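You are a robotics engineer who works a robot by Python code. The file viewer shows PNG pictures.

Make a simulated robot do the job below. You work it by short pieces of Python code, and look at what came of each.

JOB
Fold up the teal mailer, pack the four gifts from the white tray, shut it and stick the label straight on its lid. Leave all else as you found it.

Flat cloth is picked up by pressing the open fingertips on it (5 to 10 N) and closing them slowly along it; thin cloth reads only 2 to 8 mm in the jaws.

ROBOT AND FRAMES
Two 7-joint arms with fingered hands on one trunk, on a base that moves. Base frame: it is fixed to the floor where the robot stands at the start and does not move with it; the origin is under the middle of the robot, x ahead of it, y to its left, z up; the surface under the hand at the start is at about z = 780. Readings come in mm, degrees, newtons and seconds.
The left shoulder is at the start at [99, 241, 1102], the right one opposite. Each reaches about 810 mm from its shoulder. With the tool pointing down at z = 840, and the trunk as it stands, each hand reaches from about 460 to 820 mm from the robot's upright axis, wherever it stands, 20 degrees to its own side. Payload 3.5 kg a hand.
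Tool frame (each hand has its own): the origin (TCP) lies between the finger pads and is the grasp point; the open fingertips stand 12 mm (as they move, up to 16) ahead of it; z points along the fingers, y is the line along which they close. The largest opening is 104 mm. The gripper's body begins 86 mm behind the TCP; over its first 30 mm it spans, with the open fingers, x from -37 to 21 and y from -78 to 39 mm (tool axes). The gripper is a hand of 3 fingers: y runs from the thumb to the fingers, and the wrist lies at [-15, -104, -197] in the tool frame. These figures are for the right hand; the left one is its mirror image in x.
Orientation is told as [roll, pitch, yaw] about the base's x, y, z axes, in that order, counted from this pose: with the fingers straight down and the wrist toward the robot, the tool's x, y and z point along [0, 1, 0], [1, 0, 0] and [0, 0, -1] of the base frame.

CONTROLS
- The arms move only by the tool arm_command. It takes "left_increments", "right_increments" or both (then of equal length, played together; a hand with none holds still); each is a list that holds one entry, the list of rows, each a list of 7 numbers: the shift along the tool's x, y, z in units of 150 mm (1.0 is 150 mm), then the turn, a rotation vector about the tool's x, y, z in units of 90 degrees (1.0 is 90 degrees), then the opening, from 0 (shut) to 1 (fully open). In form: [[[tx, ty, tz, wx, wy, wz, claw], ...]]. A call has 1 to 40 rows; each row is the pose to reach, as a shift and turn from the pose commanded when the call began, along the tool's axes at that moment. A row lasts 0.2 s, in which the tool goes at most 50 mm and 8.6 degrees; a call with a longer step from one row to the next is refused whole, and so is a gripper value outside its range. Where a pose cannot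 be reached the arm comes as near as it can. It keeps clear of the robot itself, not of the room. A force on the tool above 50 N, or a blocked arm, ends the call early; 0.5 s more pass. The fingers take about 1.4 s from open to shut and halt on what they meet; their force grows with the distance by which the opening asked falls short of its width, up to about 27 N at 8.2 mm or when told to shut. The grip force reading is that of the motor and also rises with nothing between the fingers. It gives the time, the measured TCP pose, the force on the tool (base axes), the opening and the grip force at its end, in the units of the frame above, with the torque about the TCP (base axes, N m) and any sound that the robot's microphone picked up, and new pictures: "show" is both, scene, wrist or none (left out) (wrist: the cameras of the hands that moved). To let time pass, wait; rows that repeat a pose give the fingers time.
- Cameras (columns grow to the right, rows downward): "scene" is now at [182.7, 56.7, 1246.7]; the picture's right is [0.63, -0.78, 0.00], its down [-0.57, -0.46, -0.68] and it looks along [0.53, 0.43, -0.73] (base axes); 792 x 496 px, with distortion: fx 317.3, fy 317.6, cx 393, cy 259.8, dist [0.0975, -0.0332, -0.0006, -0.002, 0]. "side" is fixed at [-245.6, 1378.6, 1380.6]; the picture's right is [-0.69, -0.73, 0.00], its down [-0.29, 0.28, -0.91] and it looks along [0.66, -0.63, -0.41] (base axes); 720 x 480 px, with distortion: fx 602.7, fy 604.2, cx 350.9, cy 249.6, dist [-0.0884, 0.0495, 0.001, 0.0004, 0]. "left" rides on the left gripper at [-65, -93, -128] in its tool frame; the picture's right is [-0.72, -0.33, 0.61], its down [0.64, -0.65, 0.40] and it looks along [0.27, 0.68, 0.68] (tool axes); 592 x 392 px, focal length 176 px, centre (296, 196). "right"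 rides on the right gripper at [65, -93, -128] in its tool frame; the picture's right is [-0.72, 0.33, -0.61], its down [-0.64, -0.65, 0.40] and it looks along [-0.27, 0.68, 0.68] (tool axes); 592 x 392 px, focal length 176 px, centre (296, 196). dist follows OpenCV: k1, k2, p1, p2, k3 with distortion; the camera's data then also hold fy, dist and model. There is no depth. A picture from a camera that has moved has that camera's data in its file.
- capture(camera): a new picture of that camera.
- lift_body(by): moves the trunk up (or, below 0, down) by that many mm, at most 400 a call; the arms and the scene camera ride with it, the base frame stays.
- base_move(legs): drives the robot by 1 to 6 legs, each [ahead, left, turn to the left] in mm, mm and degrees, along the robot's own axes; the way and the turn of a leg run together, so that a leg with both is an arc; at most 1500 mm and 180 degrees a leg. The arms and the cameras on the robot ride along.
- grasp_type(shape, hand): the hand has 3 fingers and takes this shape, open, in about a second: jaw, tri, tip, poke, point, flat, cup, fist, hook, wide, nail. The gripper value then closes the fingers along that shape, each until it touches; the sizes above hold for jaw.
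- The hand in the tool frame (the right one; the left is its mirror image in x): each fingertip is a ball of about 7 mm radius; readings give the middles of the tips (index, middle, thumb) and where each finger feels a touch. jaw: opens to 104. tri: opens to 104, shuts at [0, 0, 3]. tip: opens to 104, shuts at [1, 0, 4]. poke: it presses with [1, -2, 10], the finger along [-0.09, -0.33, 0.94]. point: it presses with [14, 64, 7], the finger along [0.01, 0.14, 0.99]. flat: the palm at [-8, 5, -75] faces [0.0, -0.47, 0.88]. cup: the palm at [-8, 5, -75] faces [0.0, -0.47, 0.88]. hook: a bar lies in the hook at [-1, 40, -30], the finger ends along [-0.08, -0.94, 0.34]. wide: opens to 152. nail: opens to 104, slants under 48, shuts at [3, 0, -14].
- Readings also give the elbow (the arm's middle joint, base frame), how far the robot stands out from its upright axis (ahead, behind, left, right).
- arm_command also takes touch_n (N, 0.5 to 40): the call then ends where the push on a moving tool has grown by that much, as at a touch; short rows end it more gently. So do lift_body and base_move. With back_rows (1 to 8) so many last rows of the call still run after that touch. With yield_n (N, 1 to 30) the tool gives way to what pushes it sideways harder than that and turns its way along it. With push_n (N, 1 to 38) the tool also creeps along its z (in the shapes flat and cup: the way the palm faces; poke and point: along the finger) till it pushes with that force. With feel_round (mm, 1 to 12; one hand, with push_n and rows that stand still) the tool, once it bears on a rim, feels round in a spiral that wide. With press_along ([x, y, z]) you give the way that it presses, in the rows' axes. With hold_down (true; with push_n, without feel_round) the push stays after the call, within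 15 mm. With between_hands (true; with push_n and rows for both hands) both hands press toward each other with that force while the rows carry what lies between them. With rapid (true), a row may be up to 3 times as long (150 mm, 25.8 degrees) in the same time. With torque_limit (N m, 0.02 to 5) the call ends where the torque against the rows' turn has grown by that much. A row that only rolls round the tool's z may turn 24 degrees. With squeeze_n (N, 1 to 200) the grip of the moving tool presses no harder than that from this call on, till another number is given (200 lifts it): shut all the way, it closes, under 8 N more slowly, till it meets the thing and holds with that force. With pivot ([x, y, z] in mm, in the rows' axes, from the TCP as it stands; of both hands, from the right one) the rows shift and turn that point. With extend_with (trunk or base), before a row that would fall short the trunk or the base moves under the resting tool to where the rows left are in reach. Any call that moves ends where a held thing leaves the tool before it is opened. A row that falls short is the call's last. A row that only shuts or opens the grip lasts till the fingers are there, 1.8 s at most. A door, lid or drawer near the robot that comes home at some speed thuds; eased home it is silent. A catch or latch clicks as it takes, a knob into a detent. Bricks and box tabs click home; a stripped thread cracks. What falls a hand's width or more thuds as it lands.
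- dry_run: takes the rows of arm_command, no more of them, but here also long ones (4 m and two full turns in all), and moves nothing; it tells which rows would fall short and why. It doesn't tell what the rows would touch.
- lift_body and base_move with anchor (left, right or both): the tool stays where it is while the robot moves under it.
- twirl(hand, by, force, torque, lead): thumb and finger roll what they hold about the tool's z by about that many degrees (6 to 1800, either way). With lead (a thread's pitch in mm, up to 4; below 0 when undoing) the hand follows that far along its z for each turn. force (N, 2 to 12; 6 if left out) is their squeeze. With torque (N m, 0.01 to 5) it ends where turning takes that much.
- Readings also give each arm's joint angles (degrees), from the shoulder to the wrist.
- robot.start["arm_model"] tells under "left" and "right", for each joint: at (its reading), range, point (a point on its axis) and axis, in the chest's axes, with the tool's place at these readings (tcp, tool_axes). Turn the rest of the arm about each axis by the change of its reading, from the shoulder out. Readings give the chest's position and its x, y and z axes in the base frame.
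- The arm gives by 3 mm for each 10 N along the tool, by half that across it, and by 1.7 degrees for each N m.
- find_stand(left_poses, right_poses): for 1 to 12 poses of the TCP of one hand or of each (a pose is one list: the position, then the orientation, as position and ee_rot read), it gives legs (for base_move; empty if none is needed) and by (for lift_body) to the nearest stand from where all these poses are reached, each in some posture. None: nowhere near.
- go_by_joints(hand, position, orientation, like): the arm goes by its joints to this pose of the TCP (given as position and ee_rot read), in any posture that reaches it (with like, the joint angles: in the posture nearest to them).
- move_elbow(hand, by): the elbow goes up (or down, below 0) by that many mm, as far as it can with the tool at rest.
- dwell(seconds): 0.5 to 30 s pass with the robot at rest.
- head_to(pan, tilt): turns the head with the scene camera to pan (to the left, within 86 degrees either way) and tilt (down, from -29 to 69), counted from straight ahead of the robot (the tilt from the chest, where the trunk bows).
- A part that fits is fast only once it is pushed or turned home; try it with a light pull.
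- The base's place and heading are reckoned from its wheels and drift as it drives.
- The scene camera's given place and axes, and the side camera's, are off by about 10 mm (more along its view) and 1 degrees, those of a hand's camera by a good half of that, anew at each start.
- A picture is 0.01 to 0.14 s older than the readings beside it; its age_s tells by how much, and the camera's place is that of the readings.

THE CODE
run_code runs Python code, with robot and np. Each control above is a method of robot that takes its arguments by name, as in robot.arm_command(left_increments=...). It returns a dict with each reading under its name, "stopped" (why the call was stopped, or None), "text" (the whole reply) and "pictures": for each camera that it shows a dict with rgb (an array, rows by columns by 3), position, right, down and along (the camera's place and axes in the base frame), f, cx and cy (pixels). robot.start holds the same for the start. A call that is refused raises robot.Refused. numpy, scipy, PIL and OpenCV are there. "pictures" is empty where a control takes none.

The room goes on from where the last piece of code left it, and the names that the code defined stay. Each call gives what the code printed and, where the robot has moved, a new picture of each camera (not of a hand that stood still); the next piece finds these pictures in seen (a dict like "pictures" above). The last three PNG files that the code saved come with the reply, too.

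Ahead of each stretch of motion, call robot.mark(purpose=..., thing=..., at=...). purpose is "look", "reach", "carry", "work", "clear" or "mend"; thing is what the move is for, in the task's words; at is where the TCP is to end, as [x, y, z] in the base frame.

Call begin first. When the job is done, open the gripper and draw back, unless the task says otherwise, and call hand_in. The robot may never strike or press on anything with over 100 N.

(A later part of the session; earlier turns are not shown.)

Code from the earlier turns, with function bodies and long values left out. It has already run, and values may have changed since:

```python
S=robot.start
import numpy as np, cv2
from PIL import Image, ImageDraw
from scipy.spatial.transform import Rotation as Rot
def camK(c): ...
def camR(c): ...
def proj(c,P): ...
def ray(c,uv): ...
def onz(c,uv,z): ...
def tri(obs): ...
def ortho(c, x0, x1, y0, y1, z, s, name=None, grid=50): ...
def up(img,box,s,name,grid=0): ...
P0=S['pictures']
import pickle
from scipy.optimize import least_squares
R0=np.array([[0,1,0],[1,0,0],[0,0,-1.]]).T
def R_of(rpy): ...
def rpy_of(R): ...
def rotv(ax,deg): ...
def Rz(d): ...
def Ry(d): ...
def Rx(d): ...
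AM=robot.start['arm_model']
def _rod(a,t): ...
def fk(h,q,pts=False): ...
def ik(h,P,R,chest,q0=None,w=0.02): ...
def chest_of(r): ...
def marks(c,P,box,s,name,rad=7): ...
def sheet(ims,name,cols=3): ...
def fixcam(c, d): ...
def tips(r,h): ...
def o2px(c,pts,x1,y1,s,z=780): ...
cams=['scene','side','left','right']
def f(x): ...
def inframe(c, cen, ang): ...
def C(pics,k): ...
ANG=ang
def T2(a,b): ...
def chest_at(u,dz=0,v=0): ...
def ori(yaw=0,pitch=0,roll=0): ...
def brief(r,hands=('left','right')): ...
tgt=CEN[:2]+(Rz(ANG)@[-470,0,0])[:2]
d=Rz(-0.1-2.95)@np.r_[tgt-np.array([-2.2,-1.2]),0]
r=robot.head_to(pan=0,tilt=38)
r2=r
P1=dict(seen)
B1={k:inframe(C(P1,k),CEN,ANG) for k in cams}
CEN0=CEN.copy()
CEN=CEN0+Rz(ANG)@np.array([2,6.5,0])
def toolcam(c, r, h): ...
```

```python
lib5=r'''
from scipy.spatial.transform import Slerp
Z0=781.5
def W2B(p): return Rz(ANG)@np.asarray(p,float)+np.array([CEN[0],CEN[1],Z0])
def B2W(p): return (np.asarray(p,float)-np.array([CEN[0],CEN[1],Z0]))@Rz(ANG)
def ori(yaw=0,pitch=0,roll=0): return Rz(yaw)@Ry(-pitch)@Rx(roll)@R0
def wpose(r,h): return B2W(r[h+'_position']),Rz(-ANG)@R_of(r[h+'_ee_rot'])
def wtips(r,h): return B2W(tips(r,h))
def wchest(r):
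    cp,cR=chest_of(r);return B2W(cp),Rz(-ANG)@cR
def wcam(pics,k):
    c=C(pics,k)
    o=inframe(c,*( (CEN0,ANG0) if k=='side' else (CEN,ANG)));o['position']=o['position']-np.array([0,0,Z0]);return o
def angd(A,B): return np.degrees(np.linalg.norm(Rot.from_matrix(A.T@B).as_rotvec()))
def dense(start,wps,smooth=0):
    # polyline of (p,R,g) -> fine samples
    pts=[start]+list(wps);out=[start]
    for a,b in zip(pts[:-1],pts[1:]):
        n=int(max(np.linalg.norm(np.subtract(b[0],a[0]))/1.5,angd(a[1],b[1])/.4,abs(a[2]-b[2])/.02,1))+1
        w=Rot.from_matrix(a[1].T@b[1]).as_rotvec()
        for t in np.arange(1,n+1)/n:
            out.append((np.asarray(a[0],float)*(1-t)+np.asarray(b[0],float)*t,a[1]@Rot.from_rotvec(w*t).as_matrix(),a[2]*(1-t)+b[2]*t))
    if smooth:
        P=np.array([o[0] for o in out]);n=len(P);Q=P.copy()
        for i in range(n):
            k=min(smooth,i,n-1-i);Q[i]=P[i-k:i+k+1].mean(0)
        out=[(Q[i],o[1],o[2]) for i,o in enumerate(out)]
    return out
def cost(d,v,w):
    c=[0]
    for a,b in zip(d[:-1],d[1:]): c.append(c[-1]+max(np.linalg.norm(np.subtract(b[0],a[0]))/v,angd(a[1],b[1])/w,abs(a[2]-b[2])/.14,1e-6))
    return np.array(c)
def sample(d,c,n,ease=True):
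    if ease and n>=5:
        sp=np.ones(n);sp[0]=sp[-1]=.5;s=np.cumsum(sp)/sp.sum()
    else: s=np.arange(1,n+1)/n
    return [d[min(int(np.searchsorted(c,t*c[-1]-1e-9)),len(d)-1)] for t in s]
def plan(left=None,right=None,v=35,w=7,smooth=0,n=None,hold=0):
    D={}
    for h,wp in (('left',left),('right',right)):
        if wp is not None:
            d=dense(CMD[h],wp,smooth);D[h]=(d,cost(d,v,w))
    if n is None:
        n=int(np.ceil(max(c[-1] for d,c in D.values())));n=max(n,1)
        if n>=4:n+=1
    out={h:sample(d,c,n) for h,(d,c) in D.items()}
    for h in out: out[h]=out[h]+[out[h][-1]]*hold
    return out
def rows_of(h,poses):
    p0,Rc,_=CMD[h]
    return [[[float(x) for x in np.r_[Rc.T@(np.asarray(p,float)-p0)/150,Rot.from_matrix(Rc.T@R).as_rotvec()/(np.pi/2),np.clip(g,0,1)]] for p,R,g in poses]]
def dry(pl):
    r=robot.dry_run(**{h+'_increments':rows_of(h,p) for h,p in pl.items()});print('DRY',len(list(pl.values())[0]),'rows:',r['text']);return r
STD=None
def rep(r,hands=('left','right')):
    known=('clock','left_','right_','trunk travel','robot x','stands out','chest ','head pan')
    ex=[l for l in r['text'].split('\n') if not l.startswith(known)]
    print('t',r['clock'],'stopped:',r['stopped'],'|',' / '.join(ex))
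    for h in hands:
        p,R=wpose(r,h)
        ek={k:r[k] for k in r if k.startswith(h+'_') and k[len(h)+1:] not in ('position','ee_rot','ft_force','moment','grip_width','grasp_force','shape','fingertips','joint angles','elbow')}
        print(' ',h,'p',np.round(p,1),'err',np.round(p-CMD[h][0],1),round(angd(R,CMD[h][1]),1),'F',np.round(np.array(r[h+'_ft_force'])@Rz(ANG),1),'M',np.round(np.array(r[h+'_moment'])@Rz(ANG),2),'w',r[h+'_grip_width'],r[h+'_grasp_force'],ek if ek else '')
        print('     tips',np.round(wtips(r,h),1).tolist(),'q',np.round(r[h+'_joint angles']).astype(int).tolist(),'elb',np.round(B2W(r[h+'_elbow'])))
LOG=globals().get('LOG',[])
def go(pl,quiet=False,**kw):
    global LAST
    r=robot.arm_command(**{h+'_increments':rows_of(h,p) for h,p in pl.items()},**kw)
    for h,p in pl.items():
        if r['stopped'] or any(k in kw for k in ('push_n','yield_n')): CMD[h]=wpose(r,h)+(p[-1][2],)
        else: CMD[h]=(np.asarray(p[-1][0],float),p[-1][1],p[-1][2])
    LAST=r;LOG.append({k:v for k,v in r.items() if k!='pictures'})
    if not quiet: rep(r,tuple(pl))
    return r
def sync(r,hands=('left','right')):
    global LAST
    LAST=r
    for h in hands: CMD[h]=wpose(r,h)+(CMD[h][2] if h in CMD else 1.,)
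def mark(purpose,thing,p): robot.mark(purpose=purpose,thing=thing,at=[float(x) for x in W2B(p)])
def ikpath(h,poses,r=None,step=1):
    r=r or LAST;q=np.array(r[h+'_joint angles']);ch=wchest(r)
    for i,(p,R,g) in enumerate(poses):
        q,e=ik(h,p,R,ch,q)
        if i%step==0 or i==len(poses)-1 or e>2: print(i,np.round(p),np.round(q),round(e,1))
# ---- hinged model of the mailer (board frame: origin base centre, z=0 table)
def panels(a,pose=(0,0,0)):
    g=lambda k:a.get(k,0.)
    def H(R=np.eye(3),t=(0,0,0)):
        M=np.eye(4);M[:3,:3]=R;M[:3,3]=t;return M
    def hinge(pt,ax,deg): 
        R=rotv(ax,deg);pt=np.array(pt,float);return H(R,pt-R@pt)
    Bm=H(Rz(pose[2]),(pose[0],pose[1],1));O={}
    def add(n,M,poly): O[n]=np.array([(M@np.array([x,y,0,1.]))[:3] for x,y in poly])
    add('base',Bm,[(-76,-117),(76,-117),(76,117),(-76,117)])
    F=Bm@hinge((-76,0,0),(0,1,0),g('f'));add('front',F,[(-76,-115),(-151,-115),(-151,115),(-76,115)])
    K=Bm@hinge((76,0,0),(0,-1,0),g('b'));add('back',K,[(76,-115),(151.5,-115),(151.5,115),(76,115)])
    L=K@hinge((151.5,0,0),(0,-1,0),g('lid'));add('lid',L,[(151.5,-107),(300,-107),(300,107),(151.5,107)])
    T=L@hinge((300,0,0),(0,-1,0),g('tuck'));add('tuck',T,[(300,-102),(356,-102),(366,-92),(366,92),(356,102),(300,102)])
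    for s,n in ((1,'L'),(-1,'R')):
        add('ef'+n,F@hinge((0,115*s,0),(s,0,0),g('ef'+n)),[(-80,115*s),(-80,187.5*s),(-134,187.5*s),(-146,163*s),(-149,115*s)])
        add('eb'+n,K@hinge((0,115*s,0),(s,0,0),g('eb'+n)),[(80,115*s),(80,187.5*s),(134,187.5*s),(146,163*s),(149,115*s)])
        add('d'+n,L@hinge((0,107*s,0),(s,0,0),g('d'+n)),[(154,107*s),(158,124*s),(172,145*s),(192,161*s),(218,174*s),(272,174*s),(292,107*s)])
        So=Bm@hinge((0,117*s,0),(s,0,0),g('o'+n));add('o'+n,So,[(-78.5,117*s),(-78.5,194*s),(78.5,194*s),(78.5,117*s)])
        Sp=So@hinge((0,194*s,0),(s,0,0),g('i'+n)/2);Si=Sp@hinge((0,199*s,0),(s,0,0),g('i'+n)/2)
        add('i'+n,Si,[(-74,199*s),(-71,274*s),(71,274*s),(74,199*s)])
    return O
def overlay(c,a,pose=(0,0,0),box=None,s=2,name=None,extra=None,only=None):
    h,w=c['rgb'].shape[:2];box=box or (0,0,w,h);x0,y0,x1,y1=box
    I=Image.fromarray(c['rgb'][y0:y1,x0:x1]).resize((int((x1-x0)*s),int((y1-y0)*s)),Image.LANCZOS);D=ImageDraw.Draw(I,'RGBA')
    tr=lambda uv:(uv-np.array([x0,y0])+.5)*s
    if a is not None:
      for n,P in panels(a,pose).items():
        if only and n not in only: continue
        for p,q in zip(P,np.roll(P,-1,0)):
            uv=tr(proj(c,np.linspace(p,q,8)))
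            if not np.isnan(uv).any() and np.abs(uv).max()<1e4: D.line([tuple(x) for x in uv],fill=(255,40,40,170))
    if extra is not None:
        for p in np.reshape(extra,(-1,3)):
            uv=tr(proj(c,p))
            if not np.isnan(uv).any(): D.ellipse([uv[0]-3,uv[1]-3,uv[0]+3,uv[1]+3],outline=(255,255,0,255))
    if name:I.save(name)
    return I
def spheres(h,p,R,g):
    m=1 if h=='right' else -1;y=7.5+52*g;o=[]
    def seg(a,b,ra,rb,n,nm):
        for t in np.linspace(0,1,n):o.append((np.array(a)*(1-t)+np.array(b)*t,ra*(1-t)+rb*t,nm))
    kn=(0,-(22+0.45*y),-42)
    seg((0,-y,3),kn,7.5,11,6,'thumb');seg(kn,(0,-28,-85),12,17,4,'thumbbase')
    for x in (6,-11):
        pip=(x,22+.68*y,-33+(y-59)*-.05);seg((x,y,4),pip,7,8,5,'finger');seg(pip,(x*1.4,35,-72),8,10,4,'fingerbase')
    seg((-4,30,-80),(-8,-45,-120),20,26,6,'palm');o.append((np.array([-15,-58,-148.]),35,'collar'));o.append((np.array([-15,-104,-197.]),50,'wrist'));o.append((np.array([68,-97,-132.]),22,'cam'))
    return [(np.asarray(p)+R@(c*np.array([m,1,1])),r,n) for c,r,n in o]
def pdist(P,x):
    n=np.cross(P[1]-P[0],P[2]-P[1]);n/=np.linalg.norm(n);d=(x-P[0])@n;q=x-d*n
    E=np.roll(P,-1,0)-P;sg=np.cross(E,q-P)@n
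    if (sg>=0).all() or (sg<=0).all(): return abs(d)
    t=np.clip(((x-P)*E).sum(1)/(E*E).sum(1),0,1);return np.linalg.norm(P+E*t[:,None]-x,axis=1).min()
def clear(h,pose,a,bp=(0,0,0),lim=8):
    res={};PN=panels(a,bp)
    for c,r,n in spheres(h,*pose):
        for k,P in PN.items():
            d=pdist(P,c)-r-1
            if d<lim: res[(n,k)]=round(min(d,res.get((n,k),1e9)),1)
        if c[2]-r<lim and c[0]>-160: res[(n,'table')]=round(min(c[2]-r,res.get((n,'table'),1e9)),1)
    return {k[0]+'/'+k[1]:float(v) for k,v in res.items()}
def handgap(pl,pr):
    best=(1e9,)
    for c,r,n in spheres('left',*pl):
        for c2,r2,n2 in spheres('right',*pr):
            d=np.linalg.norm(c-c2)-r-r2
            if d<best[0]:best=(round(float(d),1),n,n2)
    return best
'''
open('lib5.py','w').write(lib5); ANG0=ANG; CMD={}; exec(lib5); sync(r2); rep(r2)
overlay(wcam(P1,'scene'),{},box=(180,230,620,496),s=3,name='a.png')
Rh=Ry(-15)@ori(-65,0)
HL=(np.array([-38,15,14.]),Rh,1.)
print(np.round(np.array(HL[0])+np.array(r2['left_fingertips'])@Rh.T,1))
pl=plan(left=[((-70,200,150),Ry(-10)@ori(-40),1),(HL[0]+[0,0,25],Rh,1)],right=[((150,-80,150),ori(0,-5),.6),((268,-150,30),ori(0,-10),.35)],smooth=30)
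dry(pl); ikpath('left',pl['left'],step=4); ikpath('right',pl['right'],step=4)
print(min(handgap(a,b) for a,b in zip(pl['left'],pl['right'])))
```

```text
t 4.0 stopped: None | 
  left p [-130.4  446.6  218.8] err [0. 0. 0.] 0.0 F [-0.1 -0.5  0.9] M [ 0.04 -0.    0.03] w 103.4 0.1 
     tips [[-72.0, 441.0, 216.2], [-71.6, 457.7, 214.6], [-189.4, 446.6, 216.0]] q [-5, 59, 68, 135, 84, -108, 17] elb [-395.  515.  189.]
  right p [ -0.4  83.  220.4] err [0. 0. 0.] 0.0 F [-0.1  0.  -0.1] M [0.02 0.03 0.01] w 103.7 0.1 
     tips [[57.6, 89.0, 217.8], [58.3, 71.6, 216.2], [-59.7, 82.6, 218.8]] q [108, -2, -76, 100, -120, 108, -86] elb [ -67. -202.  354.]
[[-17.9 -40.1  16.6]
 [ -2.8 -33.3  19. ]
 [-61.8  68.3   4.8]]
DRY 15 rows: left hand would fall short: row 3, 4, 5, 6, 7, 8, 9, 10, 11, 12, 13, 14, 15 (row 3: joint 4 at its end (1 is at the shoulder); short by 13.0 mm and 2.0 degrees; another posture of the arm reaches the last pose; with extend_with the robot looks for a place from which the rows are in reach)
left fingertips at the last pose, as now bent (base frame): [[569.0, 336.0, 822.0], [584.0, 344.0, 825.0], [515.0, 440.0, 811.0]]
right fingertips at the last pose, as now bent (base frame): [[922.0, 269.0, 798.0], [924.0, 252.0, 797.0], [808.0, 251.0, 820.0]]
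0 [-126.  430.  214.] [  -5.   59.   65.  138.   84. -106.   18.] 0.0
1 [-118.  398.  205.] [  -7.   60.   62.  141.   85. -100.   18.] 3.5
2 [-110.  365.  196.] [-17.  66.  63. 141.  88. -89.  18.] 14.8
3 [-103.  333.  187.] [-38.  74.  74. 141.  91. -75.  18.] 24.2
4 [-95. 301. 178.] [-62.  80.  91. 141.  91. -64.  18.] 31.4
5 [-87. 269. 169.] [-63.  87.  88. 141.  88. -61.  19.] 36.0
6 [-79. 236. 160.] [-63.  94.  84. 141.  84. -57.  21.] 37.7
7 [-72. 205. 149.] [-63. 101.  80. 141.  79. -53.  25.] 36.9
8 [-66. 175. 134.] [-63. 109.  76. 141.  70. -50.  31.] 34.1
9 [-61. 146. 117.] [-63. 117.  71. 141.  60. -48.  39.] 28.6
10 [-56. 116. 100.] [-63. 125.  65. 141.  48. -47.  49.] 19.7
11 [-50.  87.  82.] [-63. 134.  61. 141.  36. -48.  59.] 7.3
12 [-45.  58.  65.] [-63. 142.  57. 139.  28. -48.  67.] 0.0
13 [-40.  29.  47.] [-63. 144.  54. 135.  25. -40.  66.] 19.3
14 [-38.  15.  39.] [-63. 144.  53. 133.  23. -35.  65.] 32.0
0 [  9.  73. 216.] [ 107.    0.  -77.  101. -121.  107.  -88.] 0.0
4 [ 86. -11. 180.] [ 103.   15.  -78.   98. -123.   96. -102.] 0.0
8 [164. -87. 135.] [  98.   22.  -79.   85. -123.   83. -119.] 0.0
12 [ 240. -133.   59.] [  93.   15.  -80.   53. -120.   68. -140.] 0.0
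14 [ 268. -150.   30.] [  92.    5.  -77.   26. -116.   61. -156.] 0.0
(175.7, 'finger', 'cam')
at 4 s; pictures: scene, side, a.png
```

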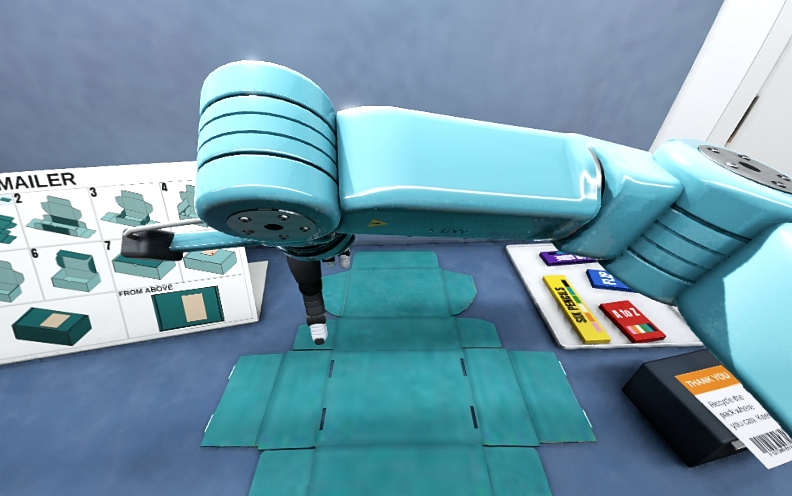

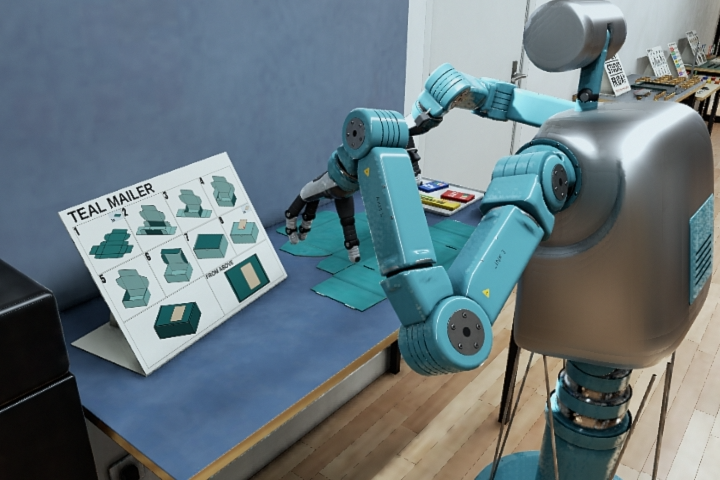

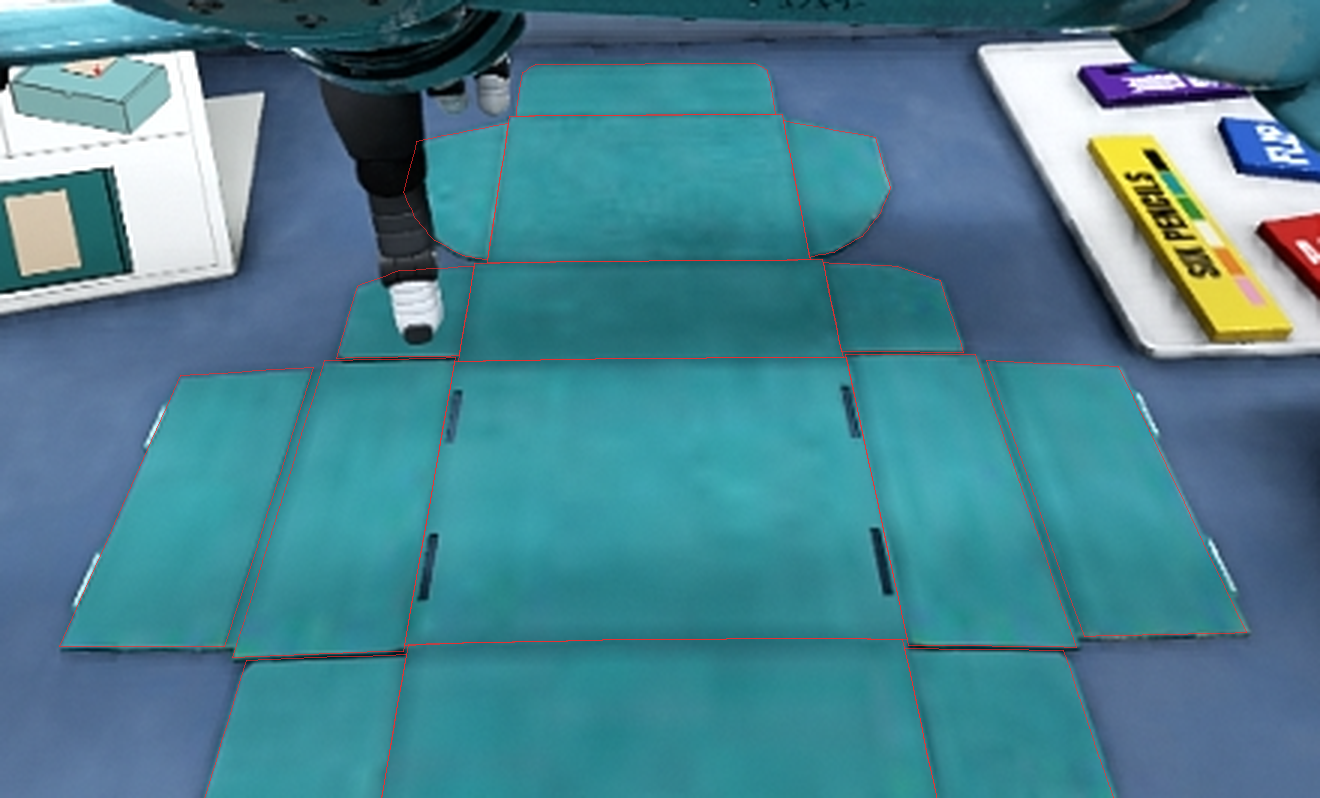

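```python
lib6=r'''
def elbow_of(h,q,ch):
    P,R,J,A=fk(h,q,True);return ch[0]+ch[1]@J[3]
def postures(h,p,R,r=None,q2s=(0,15,30,45,60),q0=(35,20,-25,100,20,-80,0),show=True):
    ch=wchest(r or LAST);cp,cR=ch;pp=cR.T@(np.asarray(p,float)-cp);Rr=cR.T@R;out=[]
    rg=np.array(AM[h]['range']);q=np.array(q0,float)
    for q2 in q2s:
        def f(q):
            a,b=fk(h,q);return np.r_[a-pp,200*Rot.from_matrix(b@Rr.T).as_rotvec(),(q[1]-q2)*.2]
        s=least_squares(f,np.clip(q,rg[:,0]+3,rg[:,1]-3),bounds=(rg[:,0]+2,rg[:,1]-2));q=s.x;out.append(q)
        if show: print(np.round(q).astype(int),'err',round(np.linalg.norm(s.fun[:6]),1),'elbow',np.round(elbow_of(h,q,ch)))
    return out
def jpath(h,q1,r=None,n=8):
    r=r or LAST;ch=wchest(r);q0=np.array(r[h+'_joint angles'])
    for t in np.linspace(0,1,n+1):
        q=q0*(1-t)+np.array(q1)*t;P,R=fk(h,q);print(round(t,2),np.round(ch[0]+ch[1]@P),'z',np.round(ch[1]@R[:,2],2),'elb',np.round(elbow_of(h,q,ch)))
def gbj(h,p,R,like):
    r=robot.go_by_joints(hand=h,position=[float(x) for x in W2B(p)],orientation=[float(x) for x in rpy_of(Rz(ANG)@R)],like=[float(x) for x in like])
    sync(r,(h,));rep(r,(h,));return r
def lean(h,yaw,lam,pitch=0):
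    # yaw, then lean about the line of the tips; lam>0 leans the hand's top toward its camera side
    m=1 if h=='right' else -1
    return ori(yaw,pitch)@Ry(-m*lam)
'''
open('lib6.py','w').write(lib6); exec(lib6)
Rh=lean('left',-70,18);print(np.round(Rh[:,2],2), np.round(np.array(r2['left_fingertips'])@Rh.T,1))
print('hold');qs=postures('left',(-35,15,40),Rh)
print('hold dragged');postures('left',(-60,15,12),Rh)
jpath('left',qs[2])
print('right mid');qr=postures('right',(110,-170,150),ori(0,-5))
jpath('right',qr[1])
print('scoop');postures('right',(235,-150,5),ori(0,-10),q0=qr[1]);
print('end');postures('right',(30,-150,215),ori(0,20),q0=qr[1]);
```

```text
[ 0.29  0.11 -0.95] [[ 16.2 -56.3  -4.1]
 [ 31.7 -50.9  -0.5]
 [-19.8  55.6  -2.7]]
hold
[  27    0  -33  129   16 -100  -32] err 0.0 elbow [-266.  226.   35.]
[ 40  15 -46 129  27 -93 -13] err 0.0 elbow [-213.  299.   65.]
[ 66  30 -72 129  36 -76  13] err 0.0 elbow [-139.  367.  164.]
[ 83  32 -90 129  38 -66  27] err 0.2 elbow [-110.  377.  231.]
[ 83  32 -90 129  38 -66  27] err 0.3 elbow [-110.  378.  231.]
hold dragged
[ 19   0 -34 131  11 -96 -35] err 0.0 elbow [-310.  225.   23.]
[ 31  15 -46 131  20 -90 -15] err 0.0 elbow [-251.  299.   46.]
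[ 59  30 -73 131  29 -77  13] err 0.0 elbow [-162.  367.  135.]
[ 76  32 -90 131  30 -69  27] err 0.2 elbow [-124.  377.  197.]
[ 76  32 -90 131  30 -69  27] err 0.4 elbow [-124.  377.  197.]
0.0 [-131.  448.  219.] z [ 0.  0. -1.] elb [-394.  514.  191.]
0.12 [-94. 417. 182.] z [-0.01 -0.06 -1.  ] elb [-370.  502.  167.]
0.25 [-58. 371. 151.] z [-0.02 -0.11 -0.99] elb [-340.  488.  146.]
0.38 [-28. 314. 126.] z [-0.03 -0.12 -0.99] elb [-307.  471.  132.]
0.5 [ -7. 247. 107.] z [-0.01 -0.11 -0.99] elb [-271.  452.  124.]
0.62 [  3. 178.  93.] z [ 0.02 -0.07 -1.  ] elb [-235.  431.  123.]
0.75 [ -0. 111.  80.] z [ 0.08 -0.02 -1.  ] elb [-200.  409.  130.]
0.88 [-14.  55.  63.] z [ 0.17  0.05 -0.98] elb [-168.  388.  144.]
1.0 [-35.  15.  40.] z [ 0.29  0.11 -0.95] elb [-139.  367.  164.]
right mid
[  65   19  -28  106   28 -113   34] err 0.3 elbow [-124. -324.  162.]
[  65   19  -29  106   28 -113   34] err 0.1 elbow [-124. -324.  163.]
[  74   30  -44  106   43 -104   47] err 0.0 elbow [-121. -374.  208.]
[108  42 -90 106  66 -78  66] err 0.0 elbow [-127. -421.  342.]
[108  42 -90 106  66 -78  66] err 0.2 elbow [-127. -421.  342.]
0.0 [ -0.  83. 222.] z [-0.  0. -1.] elb [ -70. -202.  356.]
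0.12 [-82. 179. 244.] z [-0.45  0.52 -0.72] elb [ -66. -216.  330.]
0.25 [-132.  224.  359.] z [-0.65  0.76 -0.  ] elb [ -66. -231.  305.]
0.38 [-93. 198. 498.] z [-0.32  0.63  0.71] elb [ -68. -246.  279.]
0.5 [ 24. 114. 572.] z [0.34 0.26 0.9 ] elb [ -74. -262.  253.]
0.62 [154.  10. 534.] z [ 0.88 -0.08  0.48] elb [ -82. -277.  228.]
0.75 [226. -77. 406.] z [ 0.94 -0.21 -0.26] elb [ -94. -293.  205.]
0.88 [ 206. -132.  257.] z [ 0.53 -0.14 -0.84] elb [-108. -309.  183.]
1.0 [ 110. -170.  150.] z [-0.09  0.   -1.  ] elb [-124. -324.  163.]
scoop
[ 69   0 -20  50  10 -78  15] err 0.0 elbow [-102. -231.  176.]
[ 85  15 -73  50  53 -66  36] err 0.0 elbow [ -82. -293.  237.]
[ 92  16 -90  50  66 -59  41] err 0.2 elbow [ -76. -297.  264.]
[ 92  16 -90  51  66 -59  41] err 0.5 elbow [ -77. -298.  264.]
[ 92  16 -90  51  66 -59  41] err 0.7 elbow [ -77. -298.  264.]
end
[  72   35  -46  141   28 -113   63] err 0.6 elbow [-136. -396.  205.]
[  72   35  -46  141   28 -113   63] err 0.4 elbow [-136. -396.  206.]
[  73   35  -47  141   28 -113   63] err 0.1 elbow [-136. -397.  207.]
[  93   45  -68  141   38 -102   80] err 0.0 elbow [-139. -435.  291.]
[113  48 -90 141  44 -92  92] err 0.2 elbow [-150. -445.  362.]
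at 4 s; pictures: none, as the robot has not moved
```

```python
mark('reach','teal mailer',(0,83,340))
r=robot.lift_body(by=120);sync(r);rep(r);print(wchest(r),r['trunk travel left (down, up)'],r['stands out'])
```

```text
t 6.0 stopped: None | 
  left p [-128.8  447.1  336.1] err [0. 0. 0.] 0.0 F [-0.1  1.3  0.2] M [0.02 0.04 0.05] w 103.4 0.0 
     tips [[-70.5, 441.4, 333.2], [-70.0, 458.1, 331.6], [-187.8, 447.1, 333.6]] q [1, 61, 52, 131, 77, -108, 17] elb [-394.  516.  313.]
  right p [  1.3  81.7 339.9] err [0. 0. 0.] 0.0 F [-0.5 -0.2 -0.3] M [0.02 0.04 0.  ] w 103.7 0.1 
     tips [[59.3, 87.7, 337.0], [60.0, 70.3, 335.4], [-58.0, 81.3, 338.6]] q [114, 0, -90, 92, -109, 91, -87] elb [-120. -210.  531.]
(array([-424.97440777,    0.87448083,  443.6       ]), array([[ 9.93577270e-01,  6.06120125e-03,  1.13054673e-01],
       [-5.99152210e-03,  1.00000496e+00, -5.75254275e-04],
       [-1.13000000e-01, -1.00000000e-04,  9.93600000e-01]])) [-320.0, 434.0] [542.0, 240.0, 582.0, 293.0]
at 6 s; pictures: scene, right, left, side
```

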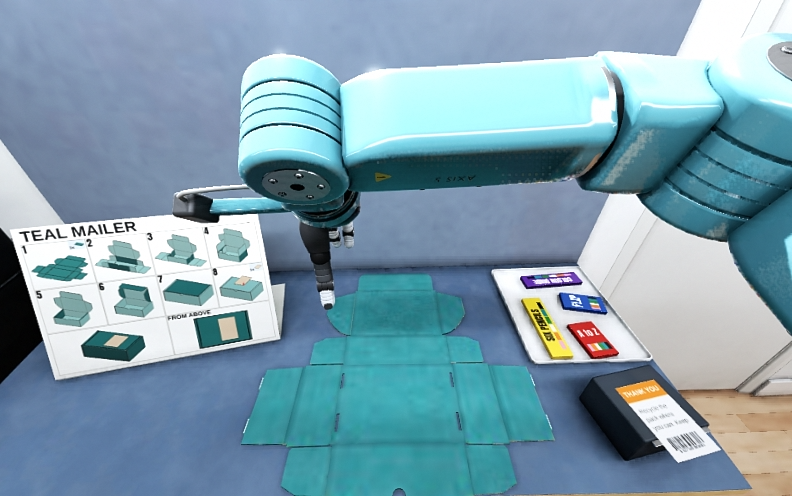

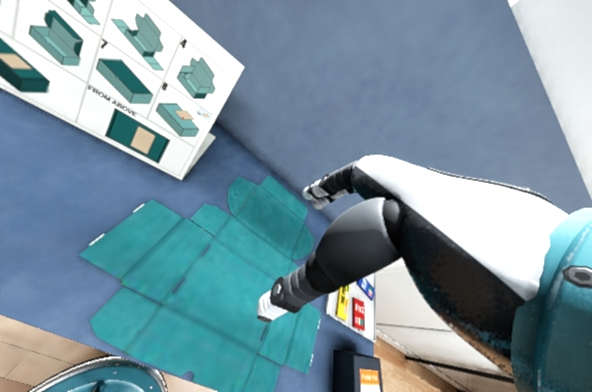

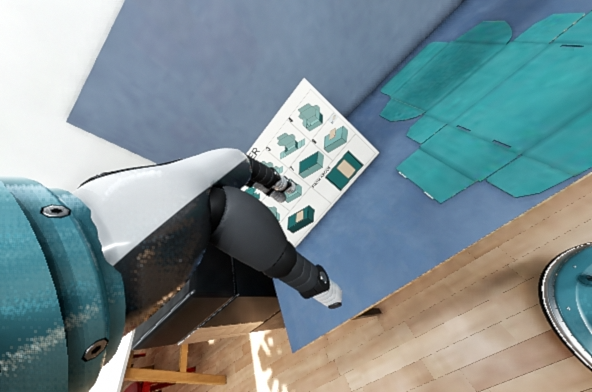

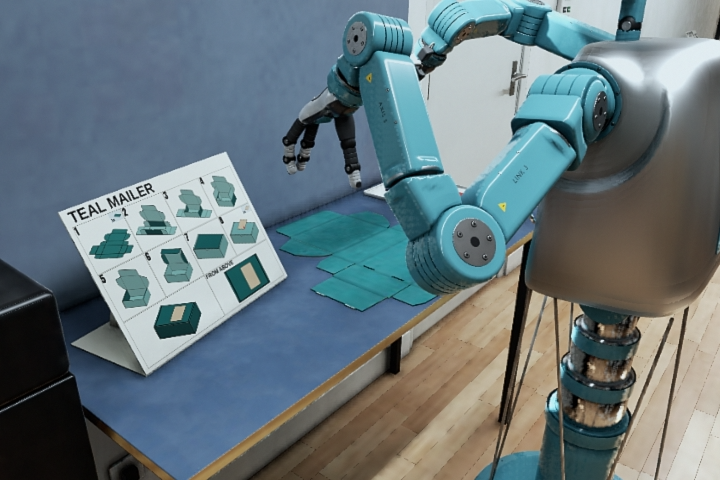

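```python
P2=dict(seen); R2=r
mark('reach','teal mailer',(50,83,340))
r=robot.base_move(legs=[[50,0,0]])
r=robot.head_to(pan=0,tilt=56);sync(r);rep(r);print(wchest(r)[0])
print('hold');qs=postures('left',(-35,15,40),Rh)
jpath('left',qs[1])
print('right mid');qr=postures('right',(130,-170,150),ori(0,-5))
jpath('right',qr[1])
print('scoop');postures('right',(235,-150,0),ori(0,-10),q0=qr[1]);
print('end');postures('right',(20,-150,215),ori(0,20),q0=qr[1]);
```

```text
t 8.4 stopped: None | 
  left p [-79.8 445.6 337.7] err [0. 0. 0.] 0.0 F [ 0.3 -1.  -0.2] M [-0.01  0.   -0.02] w 103.4 0.0 
     tips [[-21.4, 439.9, 335.0], [-21.0, 456.6, 333.4], [-138.8, 445.8, 335.0]] q [1, 61, 52, 131, 77, -108, 17] elb [-347.  515.  312.]
  right p [ 50.6  80.7 340.3] err [0. 0. 0.] 0.0 F [0.7 0.1 0.5] M [0.01 0.01 0.02] w 103.7 0.0 
     tips [[108.7, 86.6, 337.5], [109.3, 69.2, 335.9], [-8.7, 80.4, 338.9]] q [114, 0, -90, 93, -109, 91, -87] elb [ -69. -214.  537.]
[-375.2691769    -0.70982472  444.2       ]
hold
[  3   0 -29 118  11 -77 -46] err 0.0 elbow [-345.  226.  139.]
[ 14  15 -43 118  16 -72 -26] err 0.0 elbow [-292.  298.  151.]
[ 40  30 -73 118  20 -63   5] err 0.0 elbow [-193.  365.  218.]
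[ 55  32 -90 118  19 -58  21] err 0.1 elbow [-148.  373.  264.]
[ 55  32 -90 118  19 -58  21] err 0.3 elbow [-148.  374.  264.]
0.0 [-80. 445. 339.] z [ 0. -0. -1.] elb [-346.  514.  313.]
0.12 [-54. 431. 282.] z [-0.05 -0.01 -1.  ] elb [-340.  497.  283.]
0.25 [-34. 404. 224.] z [-0.08 -0.   -1.  ] elb [-333.  477.  255.]
0.38 [-18. 364. 169.] z [-0.1   0.02 -0.99] elb [-325.  453.  229.]
0.5 [ -8. 312. 120.] z [-0.1   0.06 -0.99] elb [-318.  426.  206.]
0.62 [ -4. 248.  81.] z [-0.06  0.1  -0.99] elb [-311.  397.  186.]
0.75 [ -7. 176.  53.] z [ 0.02  0.13 -0.99] elb [-304.  365.  171.]
0.88 [-17.  97.  39.] z [ 0.14  0.14 -0.98] elb [-297.  332.  159.]
1.0 [-35.  15.  40.] z [ 0.29  0.11 -0.95] elb [-292.  298.  151.]
right mid
[ 37   0 -11 101   0 -99  11] err 0.0 elbow [-181. -237.  196.]
[ 42  15 -26 101  15 -97  28] err 0.0 elbow [-166. -309.  217.]
[ 54  30 -48 101  32 -89  46] err 0.0 elbow [-145. -375.  273.]
[ 84  40 -90 101  50 -70  68] err 0.1 elbow [-114. -414.  389.]
[ 84  40 -90 101  50 -70  68] err 0.2 elbow [-114. -414.  389.]
0.0 [ 50.  80. 342.] z [-0.  0. -1.] elb [ -70. -213.  534.]
0.12 [-36. 185. 353.] z [-0.44  0.55 -0.71] elb [ -59. -224.  492.]
0.25 [-79. 240. 456.] z [-0.58  0.82  0.  ] elb [ -54. -235.  448.]
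0.38 [-34. 222. 575.] z [-0.23  0.7   0.68] elb [ -57. -246.  404.]
0.5 [ 80. 141. 627.] z [0.41 0.32 0.85] elb [ -66. -258.  361.]
0.62 [200.  33. 573.] z [ 0.9  -0.07  0.44] elb [ -82. -270.  319.]
0.75 [260. -66. 434.] z [ 0.93 -0.26 -0.27] elb [-104. -283.  281.]
0.88 [ 231. -133.  273.] z [ 0.51 -0.21 -0.83] elb [-132. -296.  246.]
1.0 [ 130. -170.  150.] z [-0.09  0.   -1.  ] elb [-166. -309.  217.]
scoop
[ 62   0 -37  28  21 -53  20] err 0.0 elbow [ -96. -226.  290.]
[ 73   6 -90  28  65 -44  33] err 0.3 elbow [ -80. -245.  320.]
[ 73   6 -90  29  64 -44  34] err 0.8 elbow [ -80. -247.  320.]
[ 73   6 -90  30  64 -44  34] err 1.2 elbow [ -80. -248.  320.]
[ 73   7 -90  31  64 -44  35] err 1.6 elbow [ -80. -250.  320.]
end
[ 13   0 -21 142 -16 -94  13] err 5.6 elbow [-299. -231.  145.]
[ 20  15 -30 142 -10 -98  30] err 5.6 elbow [-266. -306.  161.]
[  32   30  -43  142   -2 -100   50] err 5.6 elbow [-224. -376.  205.]
[ 61  45 -74 142  10 -98  79] err 5.6 elbow [-164. -436.  314.]
[ 77  46 -90 142  14 -95  91] err 5.6 elbow [-144. -442.  365.]
at 8 s; pictures: scene, right, left, side
```

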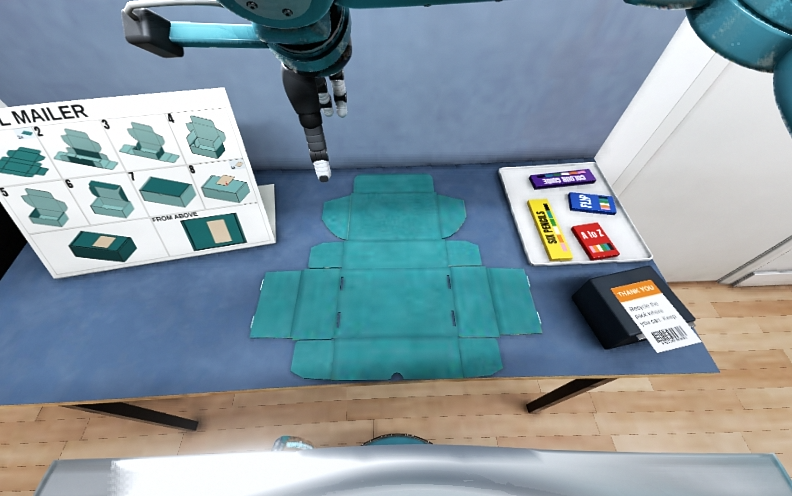

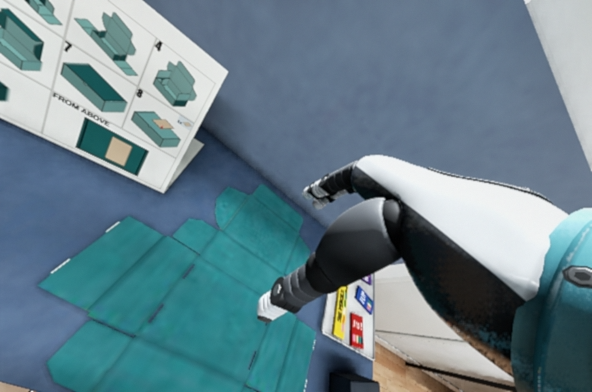

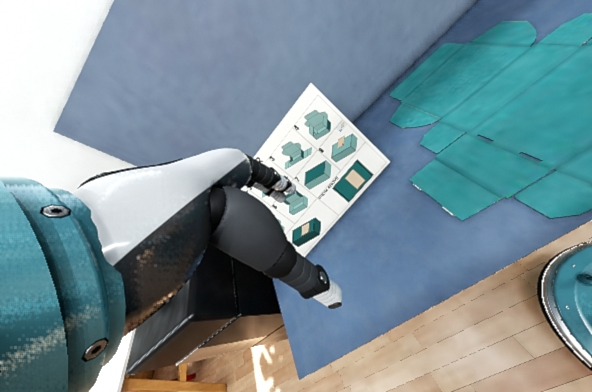

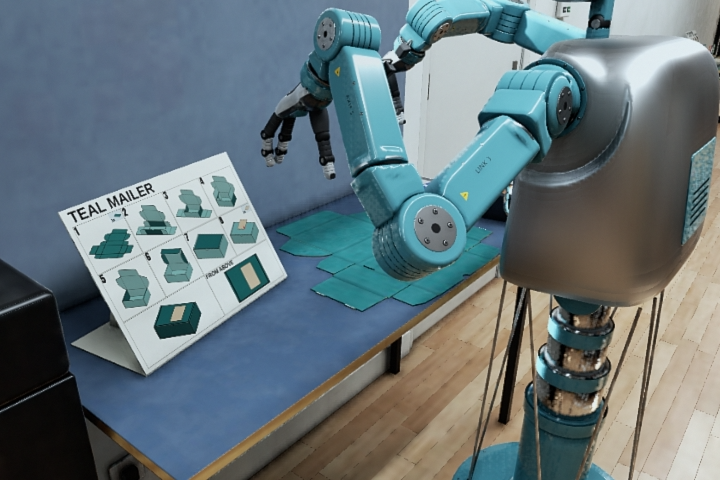

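```python
P3=dict(seen); R3=r; pickle.dump((P2,P3),open('p3.pkl','wb'))
Rh=lean('left',-72,18)
mark('reach','teal mailer',(-32,15,35))
r=gbj('left',(-32,15,35),Rh,[22,22,-52,118,18,-68,-15])
pics={k:robot.capture(camera=k)['pictures'][k] for k in ['scene','left']}
overlay(wcam(pics,'left'),{},s=2.2,name='b.png',extra=wtips(r,'left'))
overlay(wcam(P3,'scene'),{},box=(230,160,560,390),s=4,name='a.png')
```

```text
t 11.8 stopped: None | 
  left p [-31.6  16.   34.7] err [0. 0. 0.] 0.0 F [ 0.4 -1.   0.6] M [-0.02  0.02  0.01] w 103.4 0.0 
     tips [[-17.0, -40.7, 30.3], [-1.4, -35.8, 34.0], [-49.8, 72.1, 32.2]] q [23, 22, -53, 117, 19, -67, -17] elb [-255.  331.  169.]
at 12 s; pictures: scene, left, side, b.png, a.png
```

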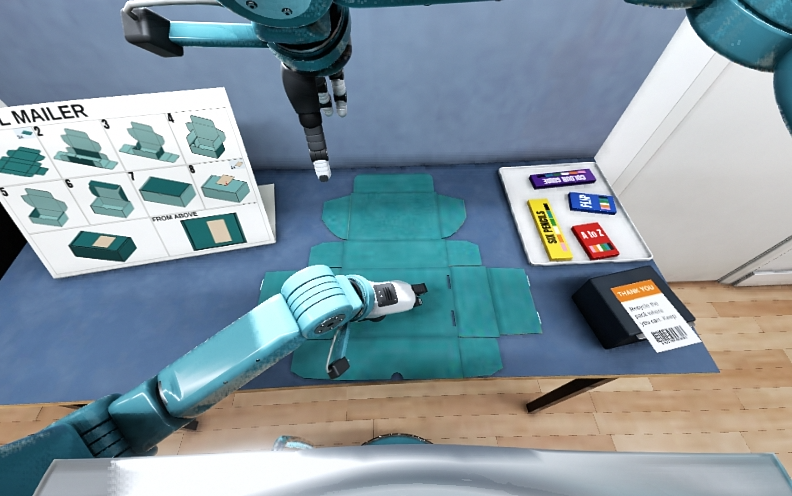

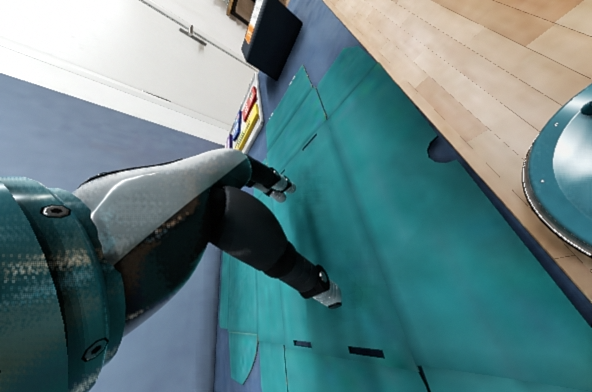

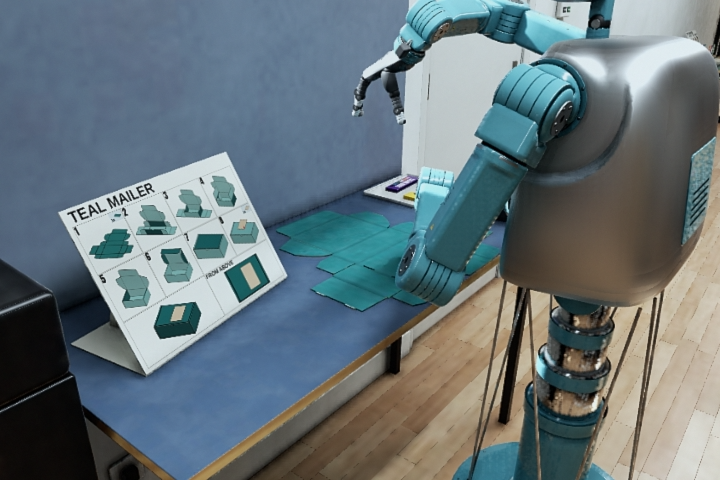

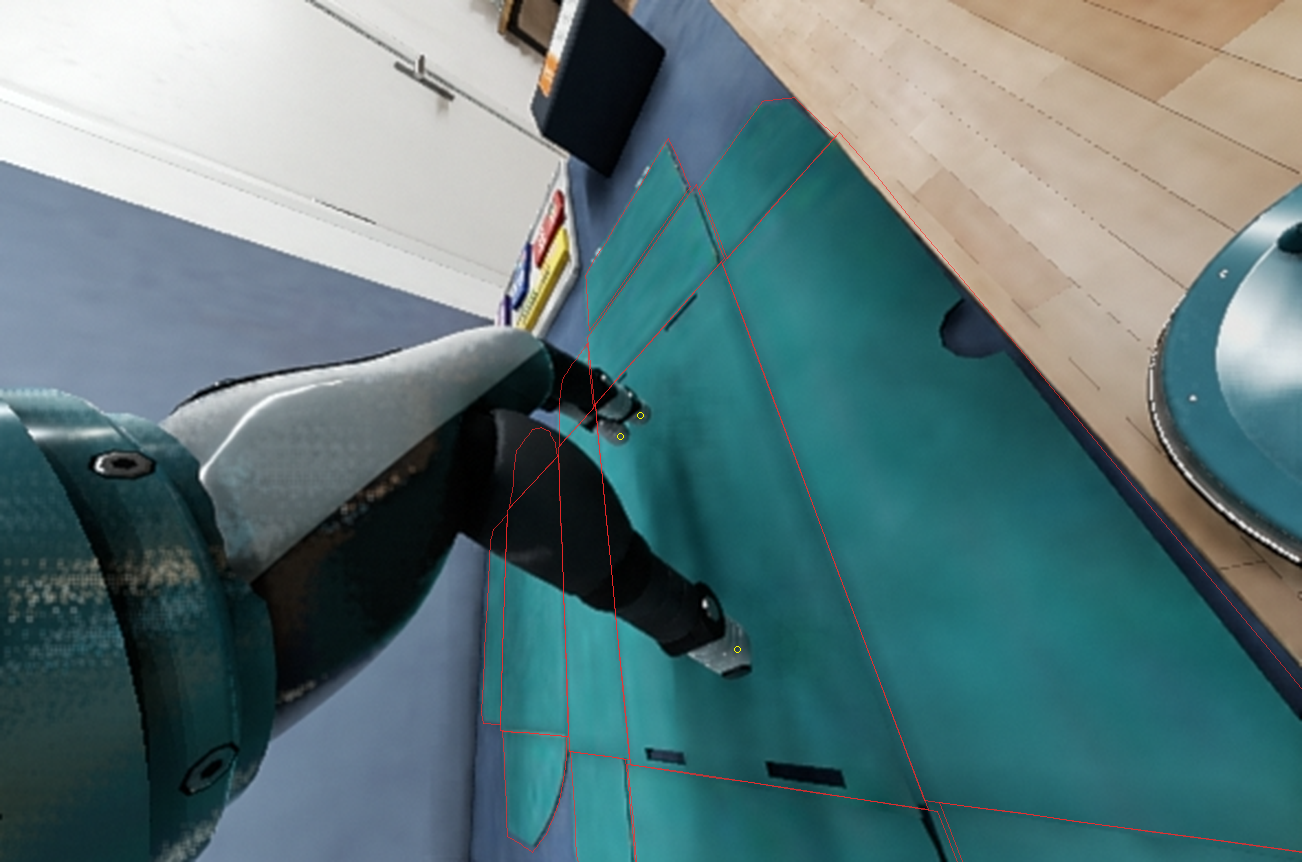

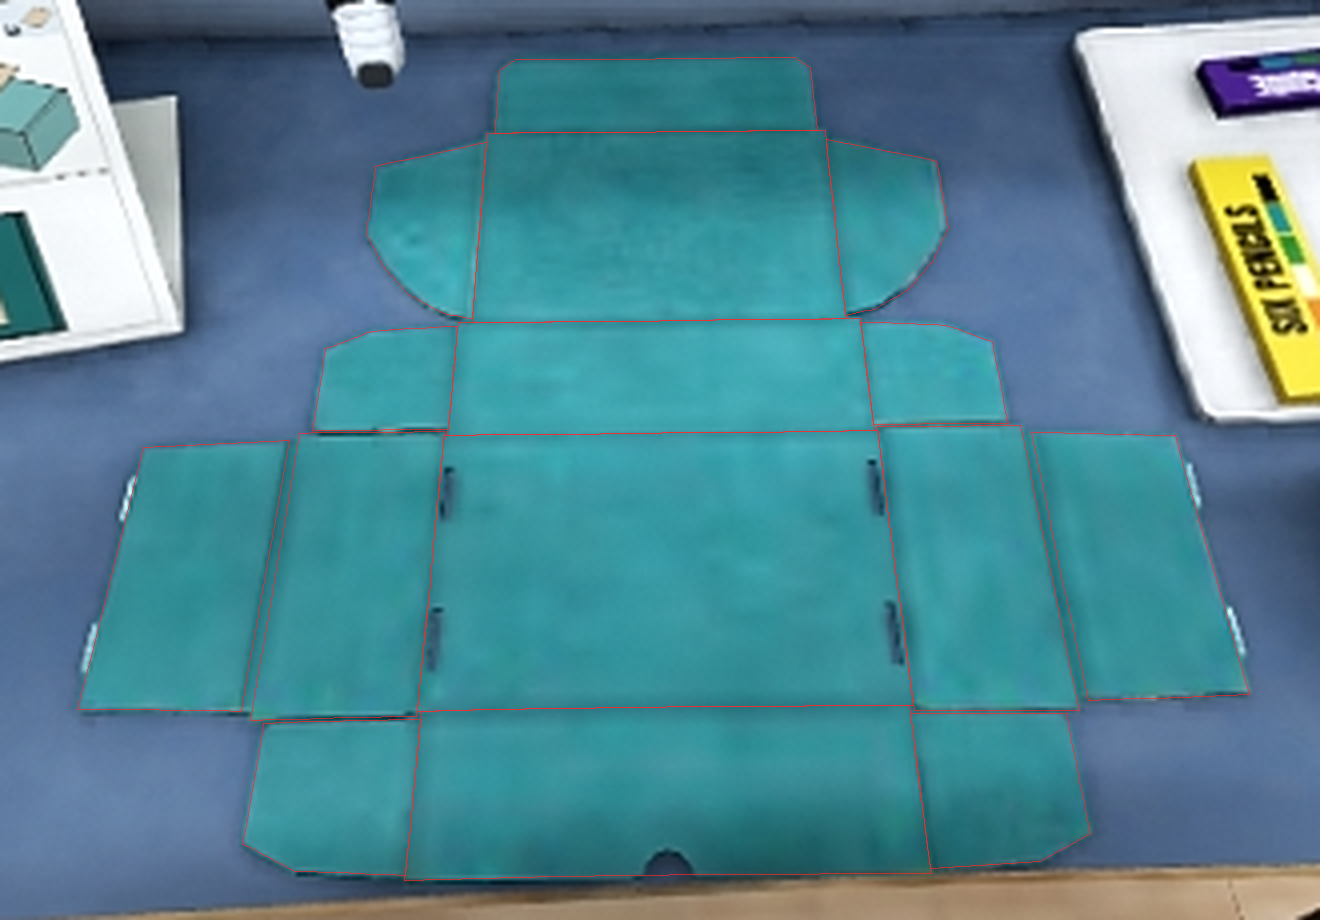

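```python
p,R,g=CMD['left']
mark('reach','teal mailer',(p[0],p[1],13))
go(plan(left=[((p[0],p[1],20),R,1)],v=15),quiet=True)
r=go(plan(left=[((p[0],p[1],4),R,1)],v=3),touch_n=3)
```

```text
t 14.2 stopped: stopped in row 6 (left hand): the force on the tool changed by as much as was asked; the commanded pose now lies on the row's line, as far along as the tool got | left joints allow a turn about the tool's z of: [220.0, -50.0] / stopped in row 6 (left hand): the force on the tool changed by as much as was asked; the commanded pose now lies on the row's line, as far along as the tool got
  left p [-32.8  14.2  11.9] err [0. 0. 0.] 0.0 F [-0.7 -0.4  0.7] M [-0.05 -0.01 -0.01] w 103.5 0.0 {'left_touch': [[-8.0, 60.0, 8.9], None, None]}
     tips [[-19.7, -43.0, 7.1], [-2.7, -37.7, 11.6], [-50.8, 70.4, 9.0]] q [21, 22, -54, 113, 18, -63, -18] elb [-264.  331.  165.]
at 14 s; pictures: scene, left, side
```

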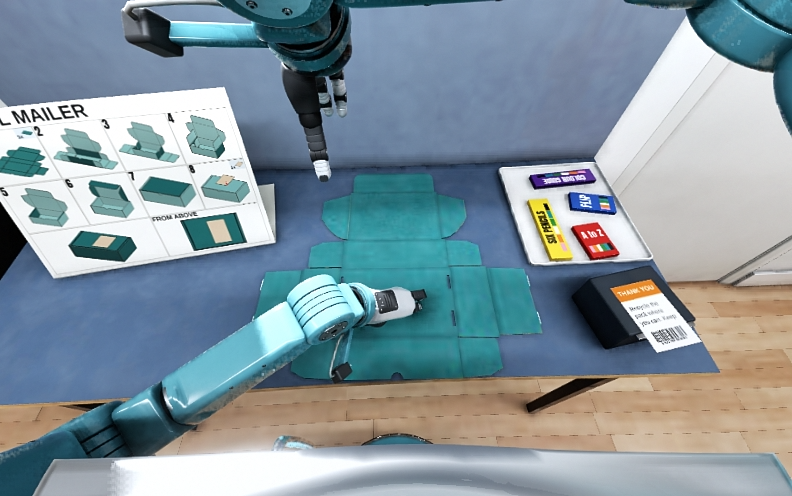

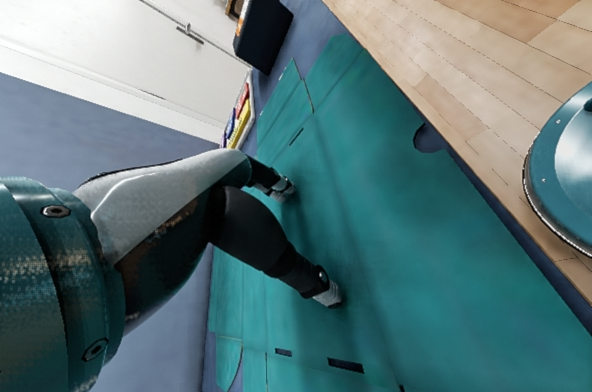

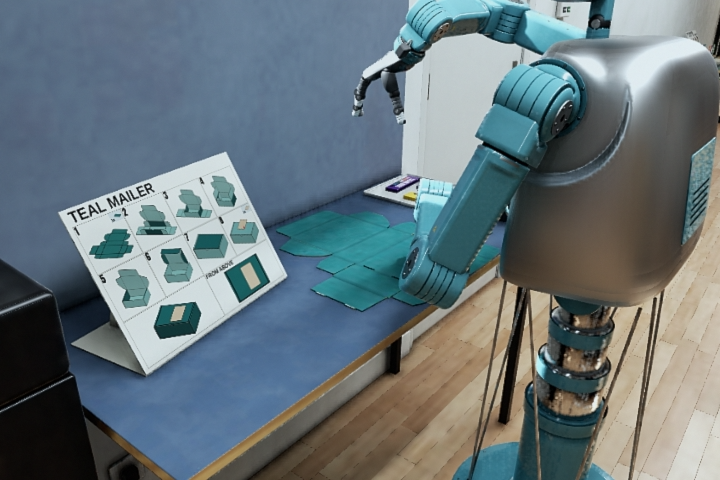

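```python
Z0=779.8
def wcam(pics,k):
    c=C(pics,k)
    o=inframe(c,*( (CEN0,ANG0) if k=='side' else (CEN,ANG)));o['position']=o['position']-np.array([0,0,Z0+1.8]);return o
sync(r)
p,R,g=CMD['left']
def along(h,d): return [float(x) for x in CMD[h][1].T@np.array(d,float)]
mark('work','teal mailer',p+[-35,0,0])
poses=[(p,R,1)]*2+[(p+[-d,0,0],R,1) for d in (4,11,19,27,33,35,35)]
r=go({'left':poses},push_n=7,press_along=along('left',(0,0,-1)),hold_down=True)
pics={k:robot.capture(camera=k)['pictures'][k] for k in ['scene','left']}
overlay(wcam(pics,'scene'),{},pose=(-35,0,0),box=(230,160,560,410),s=4,name='a.png')
```

```text
t 16.5 stopped: None | left joints allow a turn about the tool's z of: [230.0, -50.0]
  left p [-66.2  13.4  13.6] err [0. 0. 0.] 0.0 F [ 2.6 -2.6  8.9] M [-0.48 -0.09  0.09] w 96.6 0.1 {'left_still pressing with': 7, 'left_touch': [[-9.2, 59.8, 9.1], None, [-1.9, -60.1, 7.9]]}
     tips [[-53.5, -40.1, 9.4], [-35.9, -38.4, 14.5], [-85.9, 70.1, 10.6]] q [16, 24, -55, 118, 13, -62, -15] elb [-286.  339.  164.]
at 17 s; pictures: scene, left, side, a.png
```

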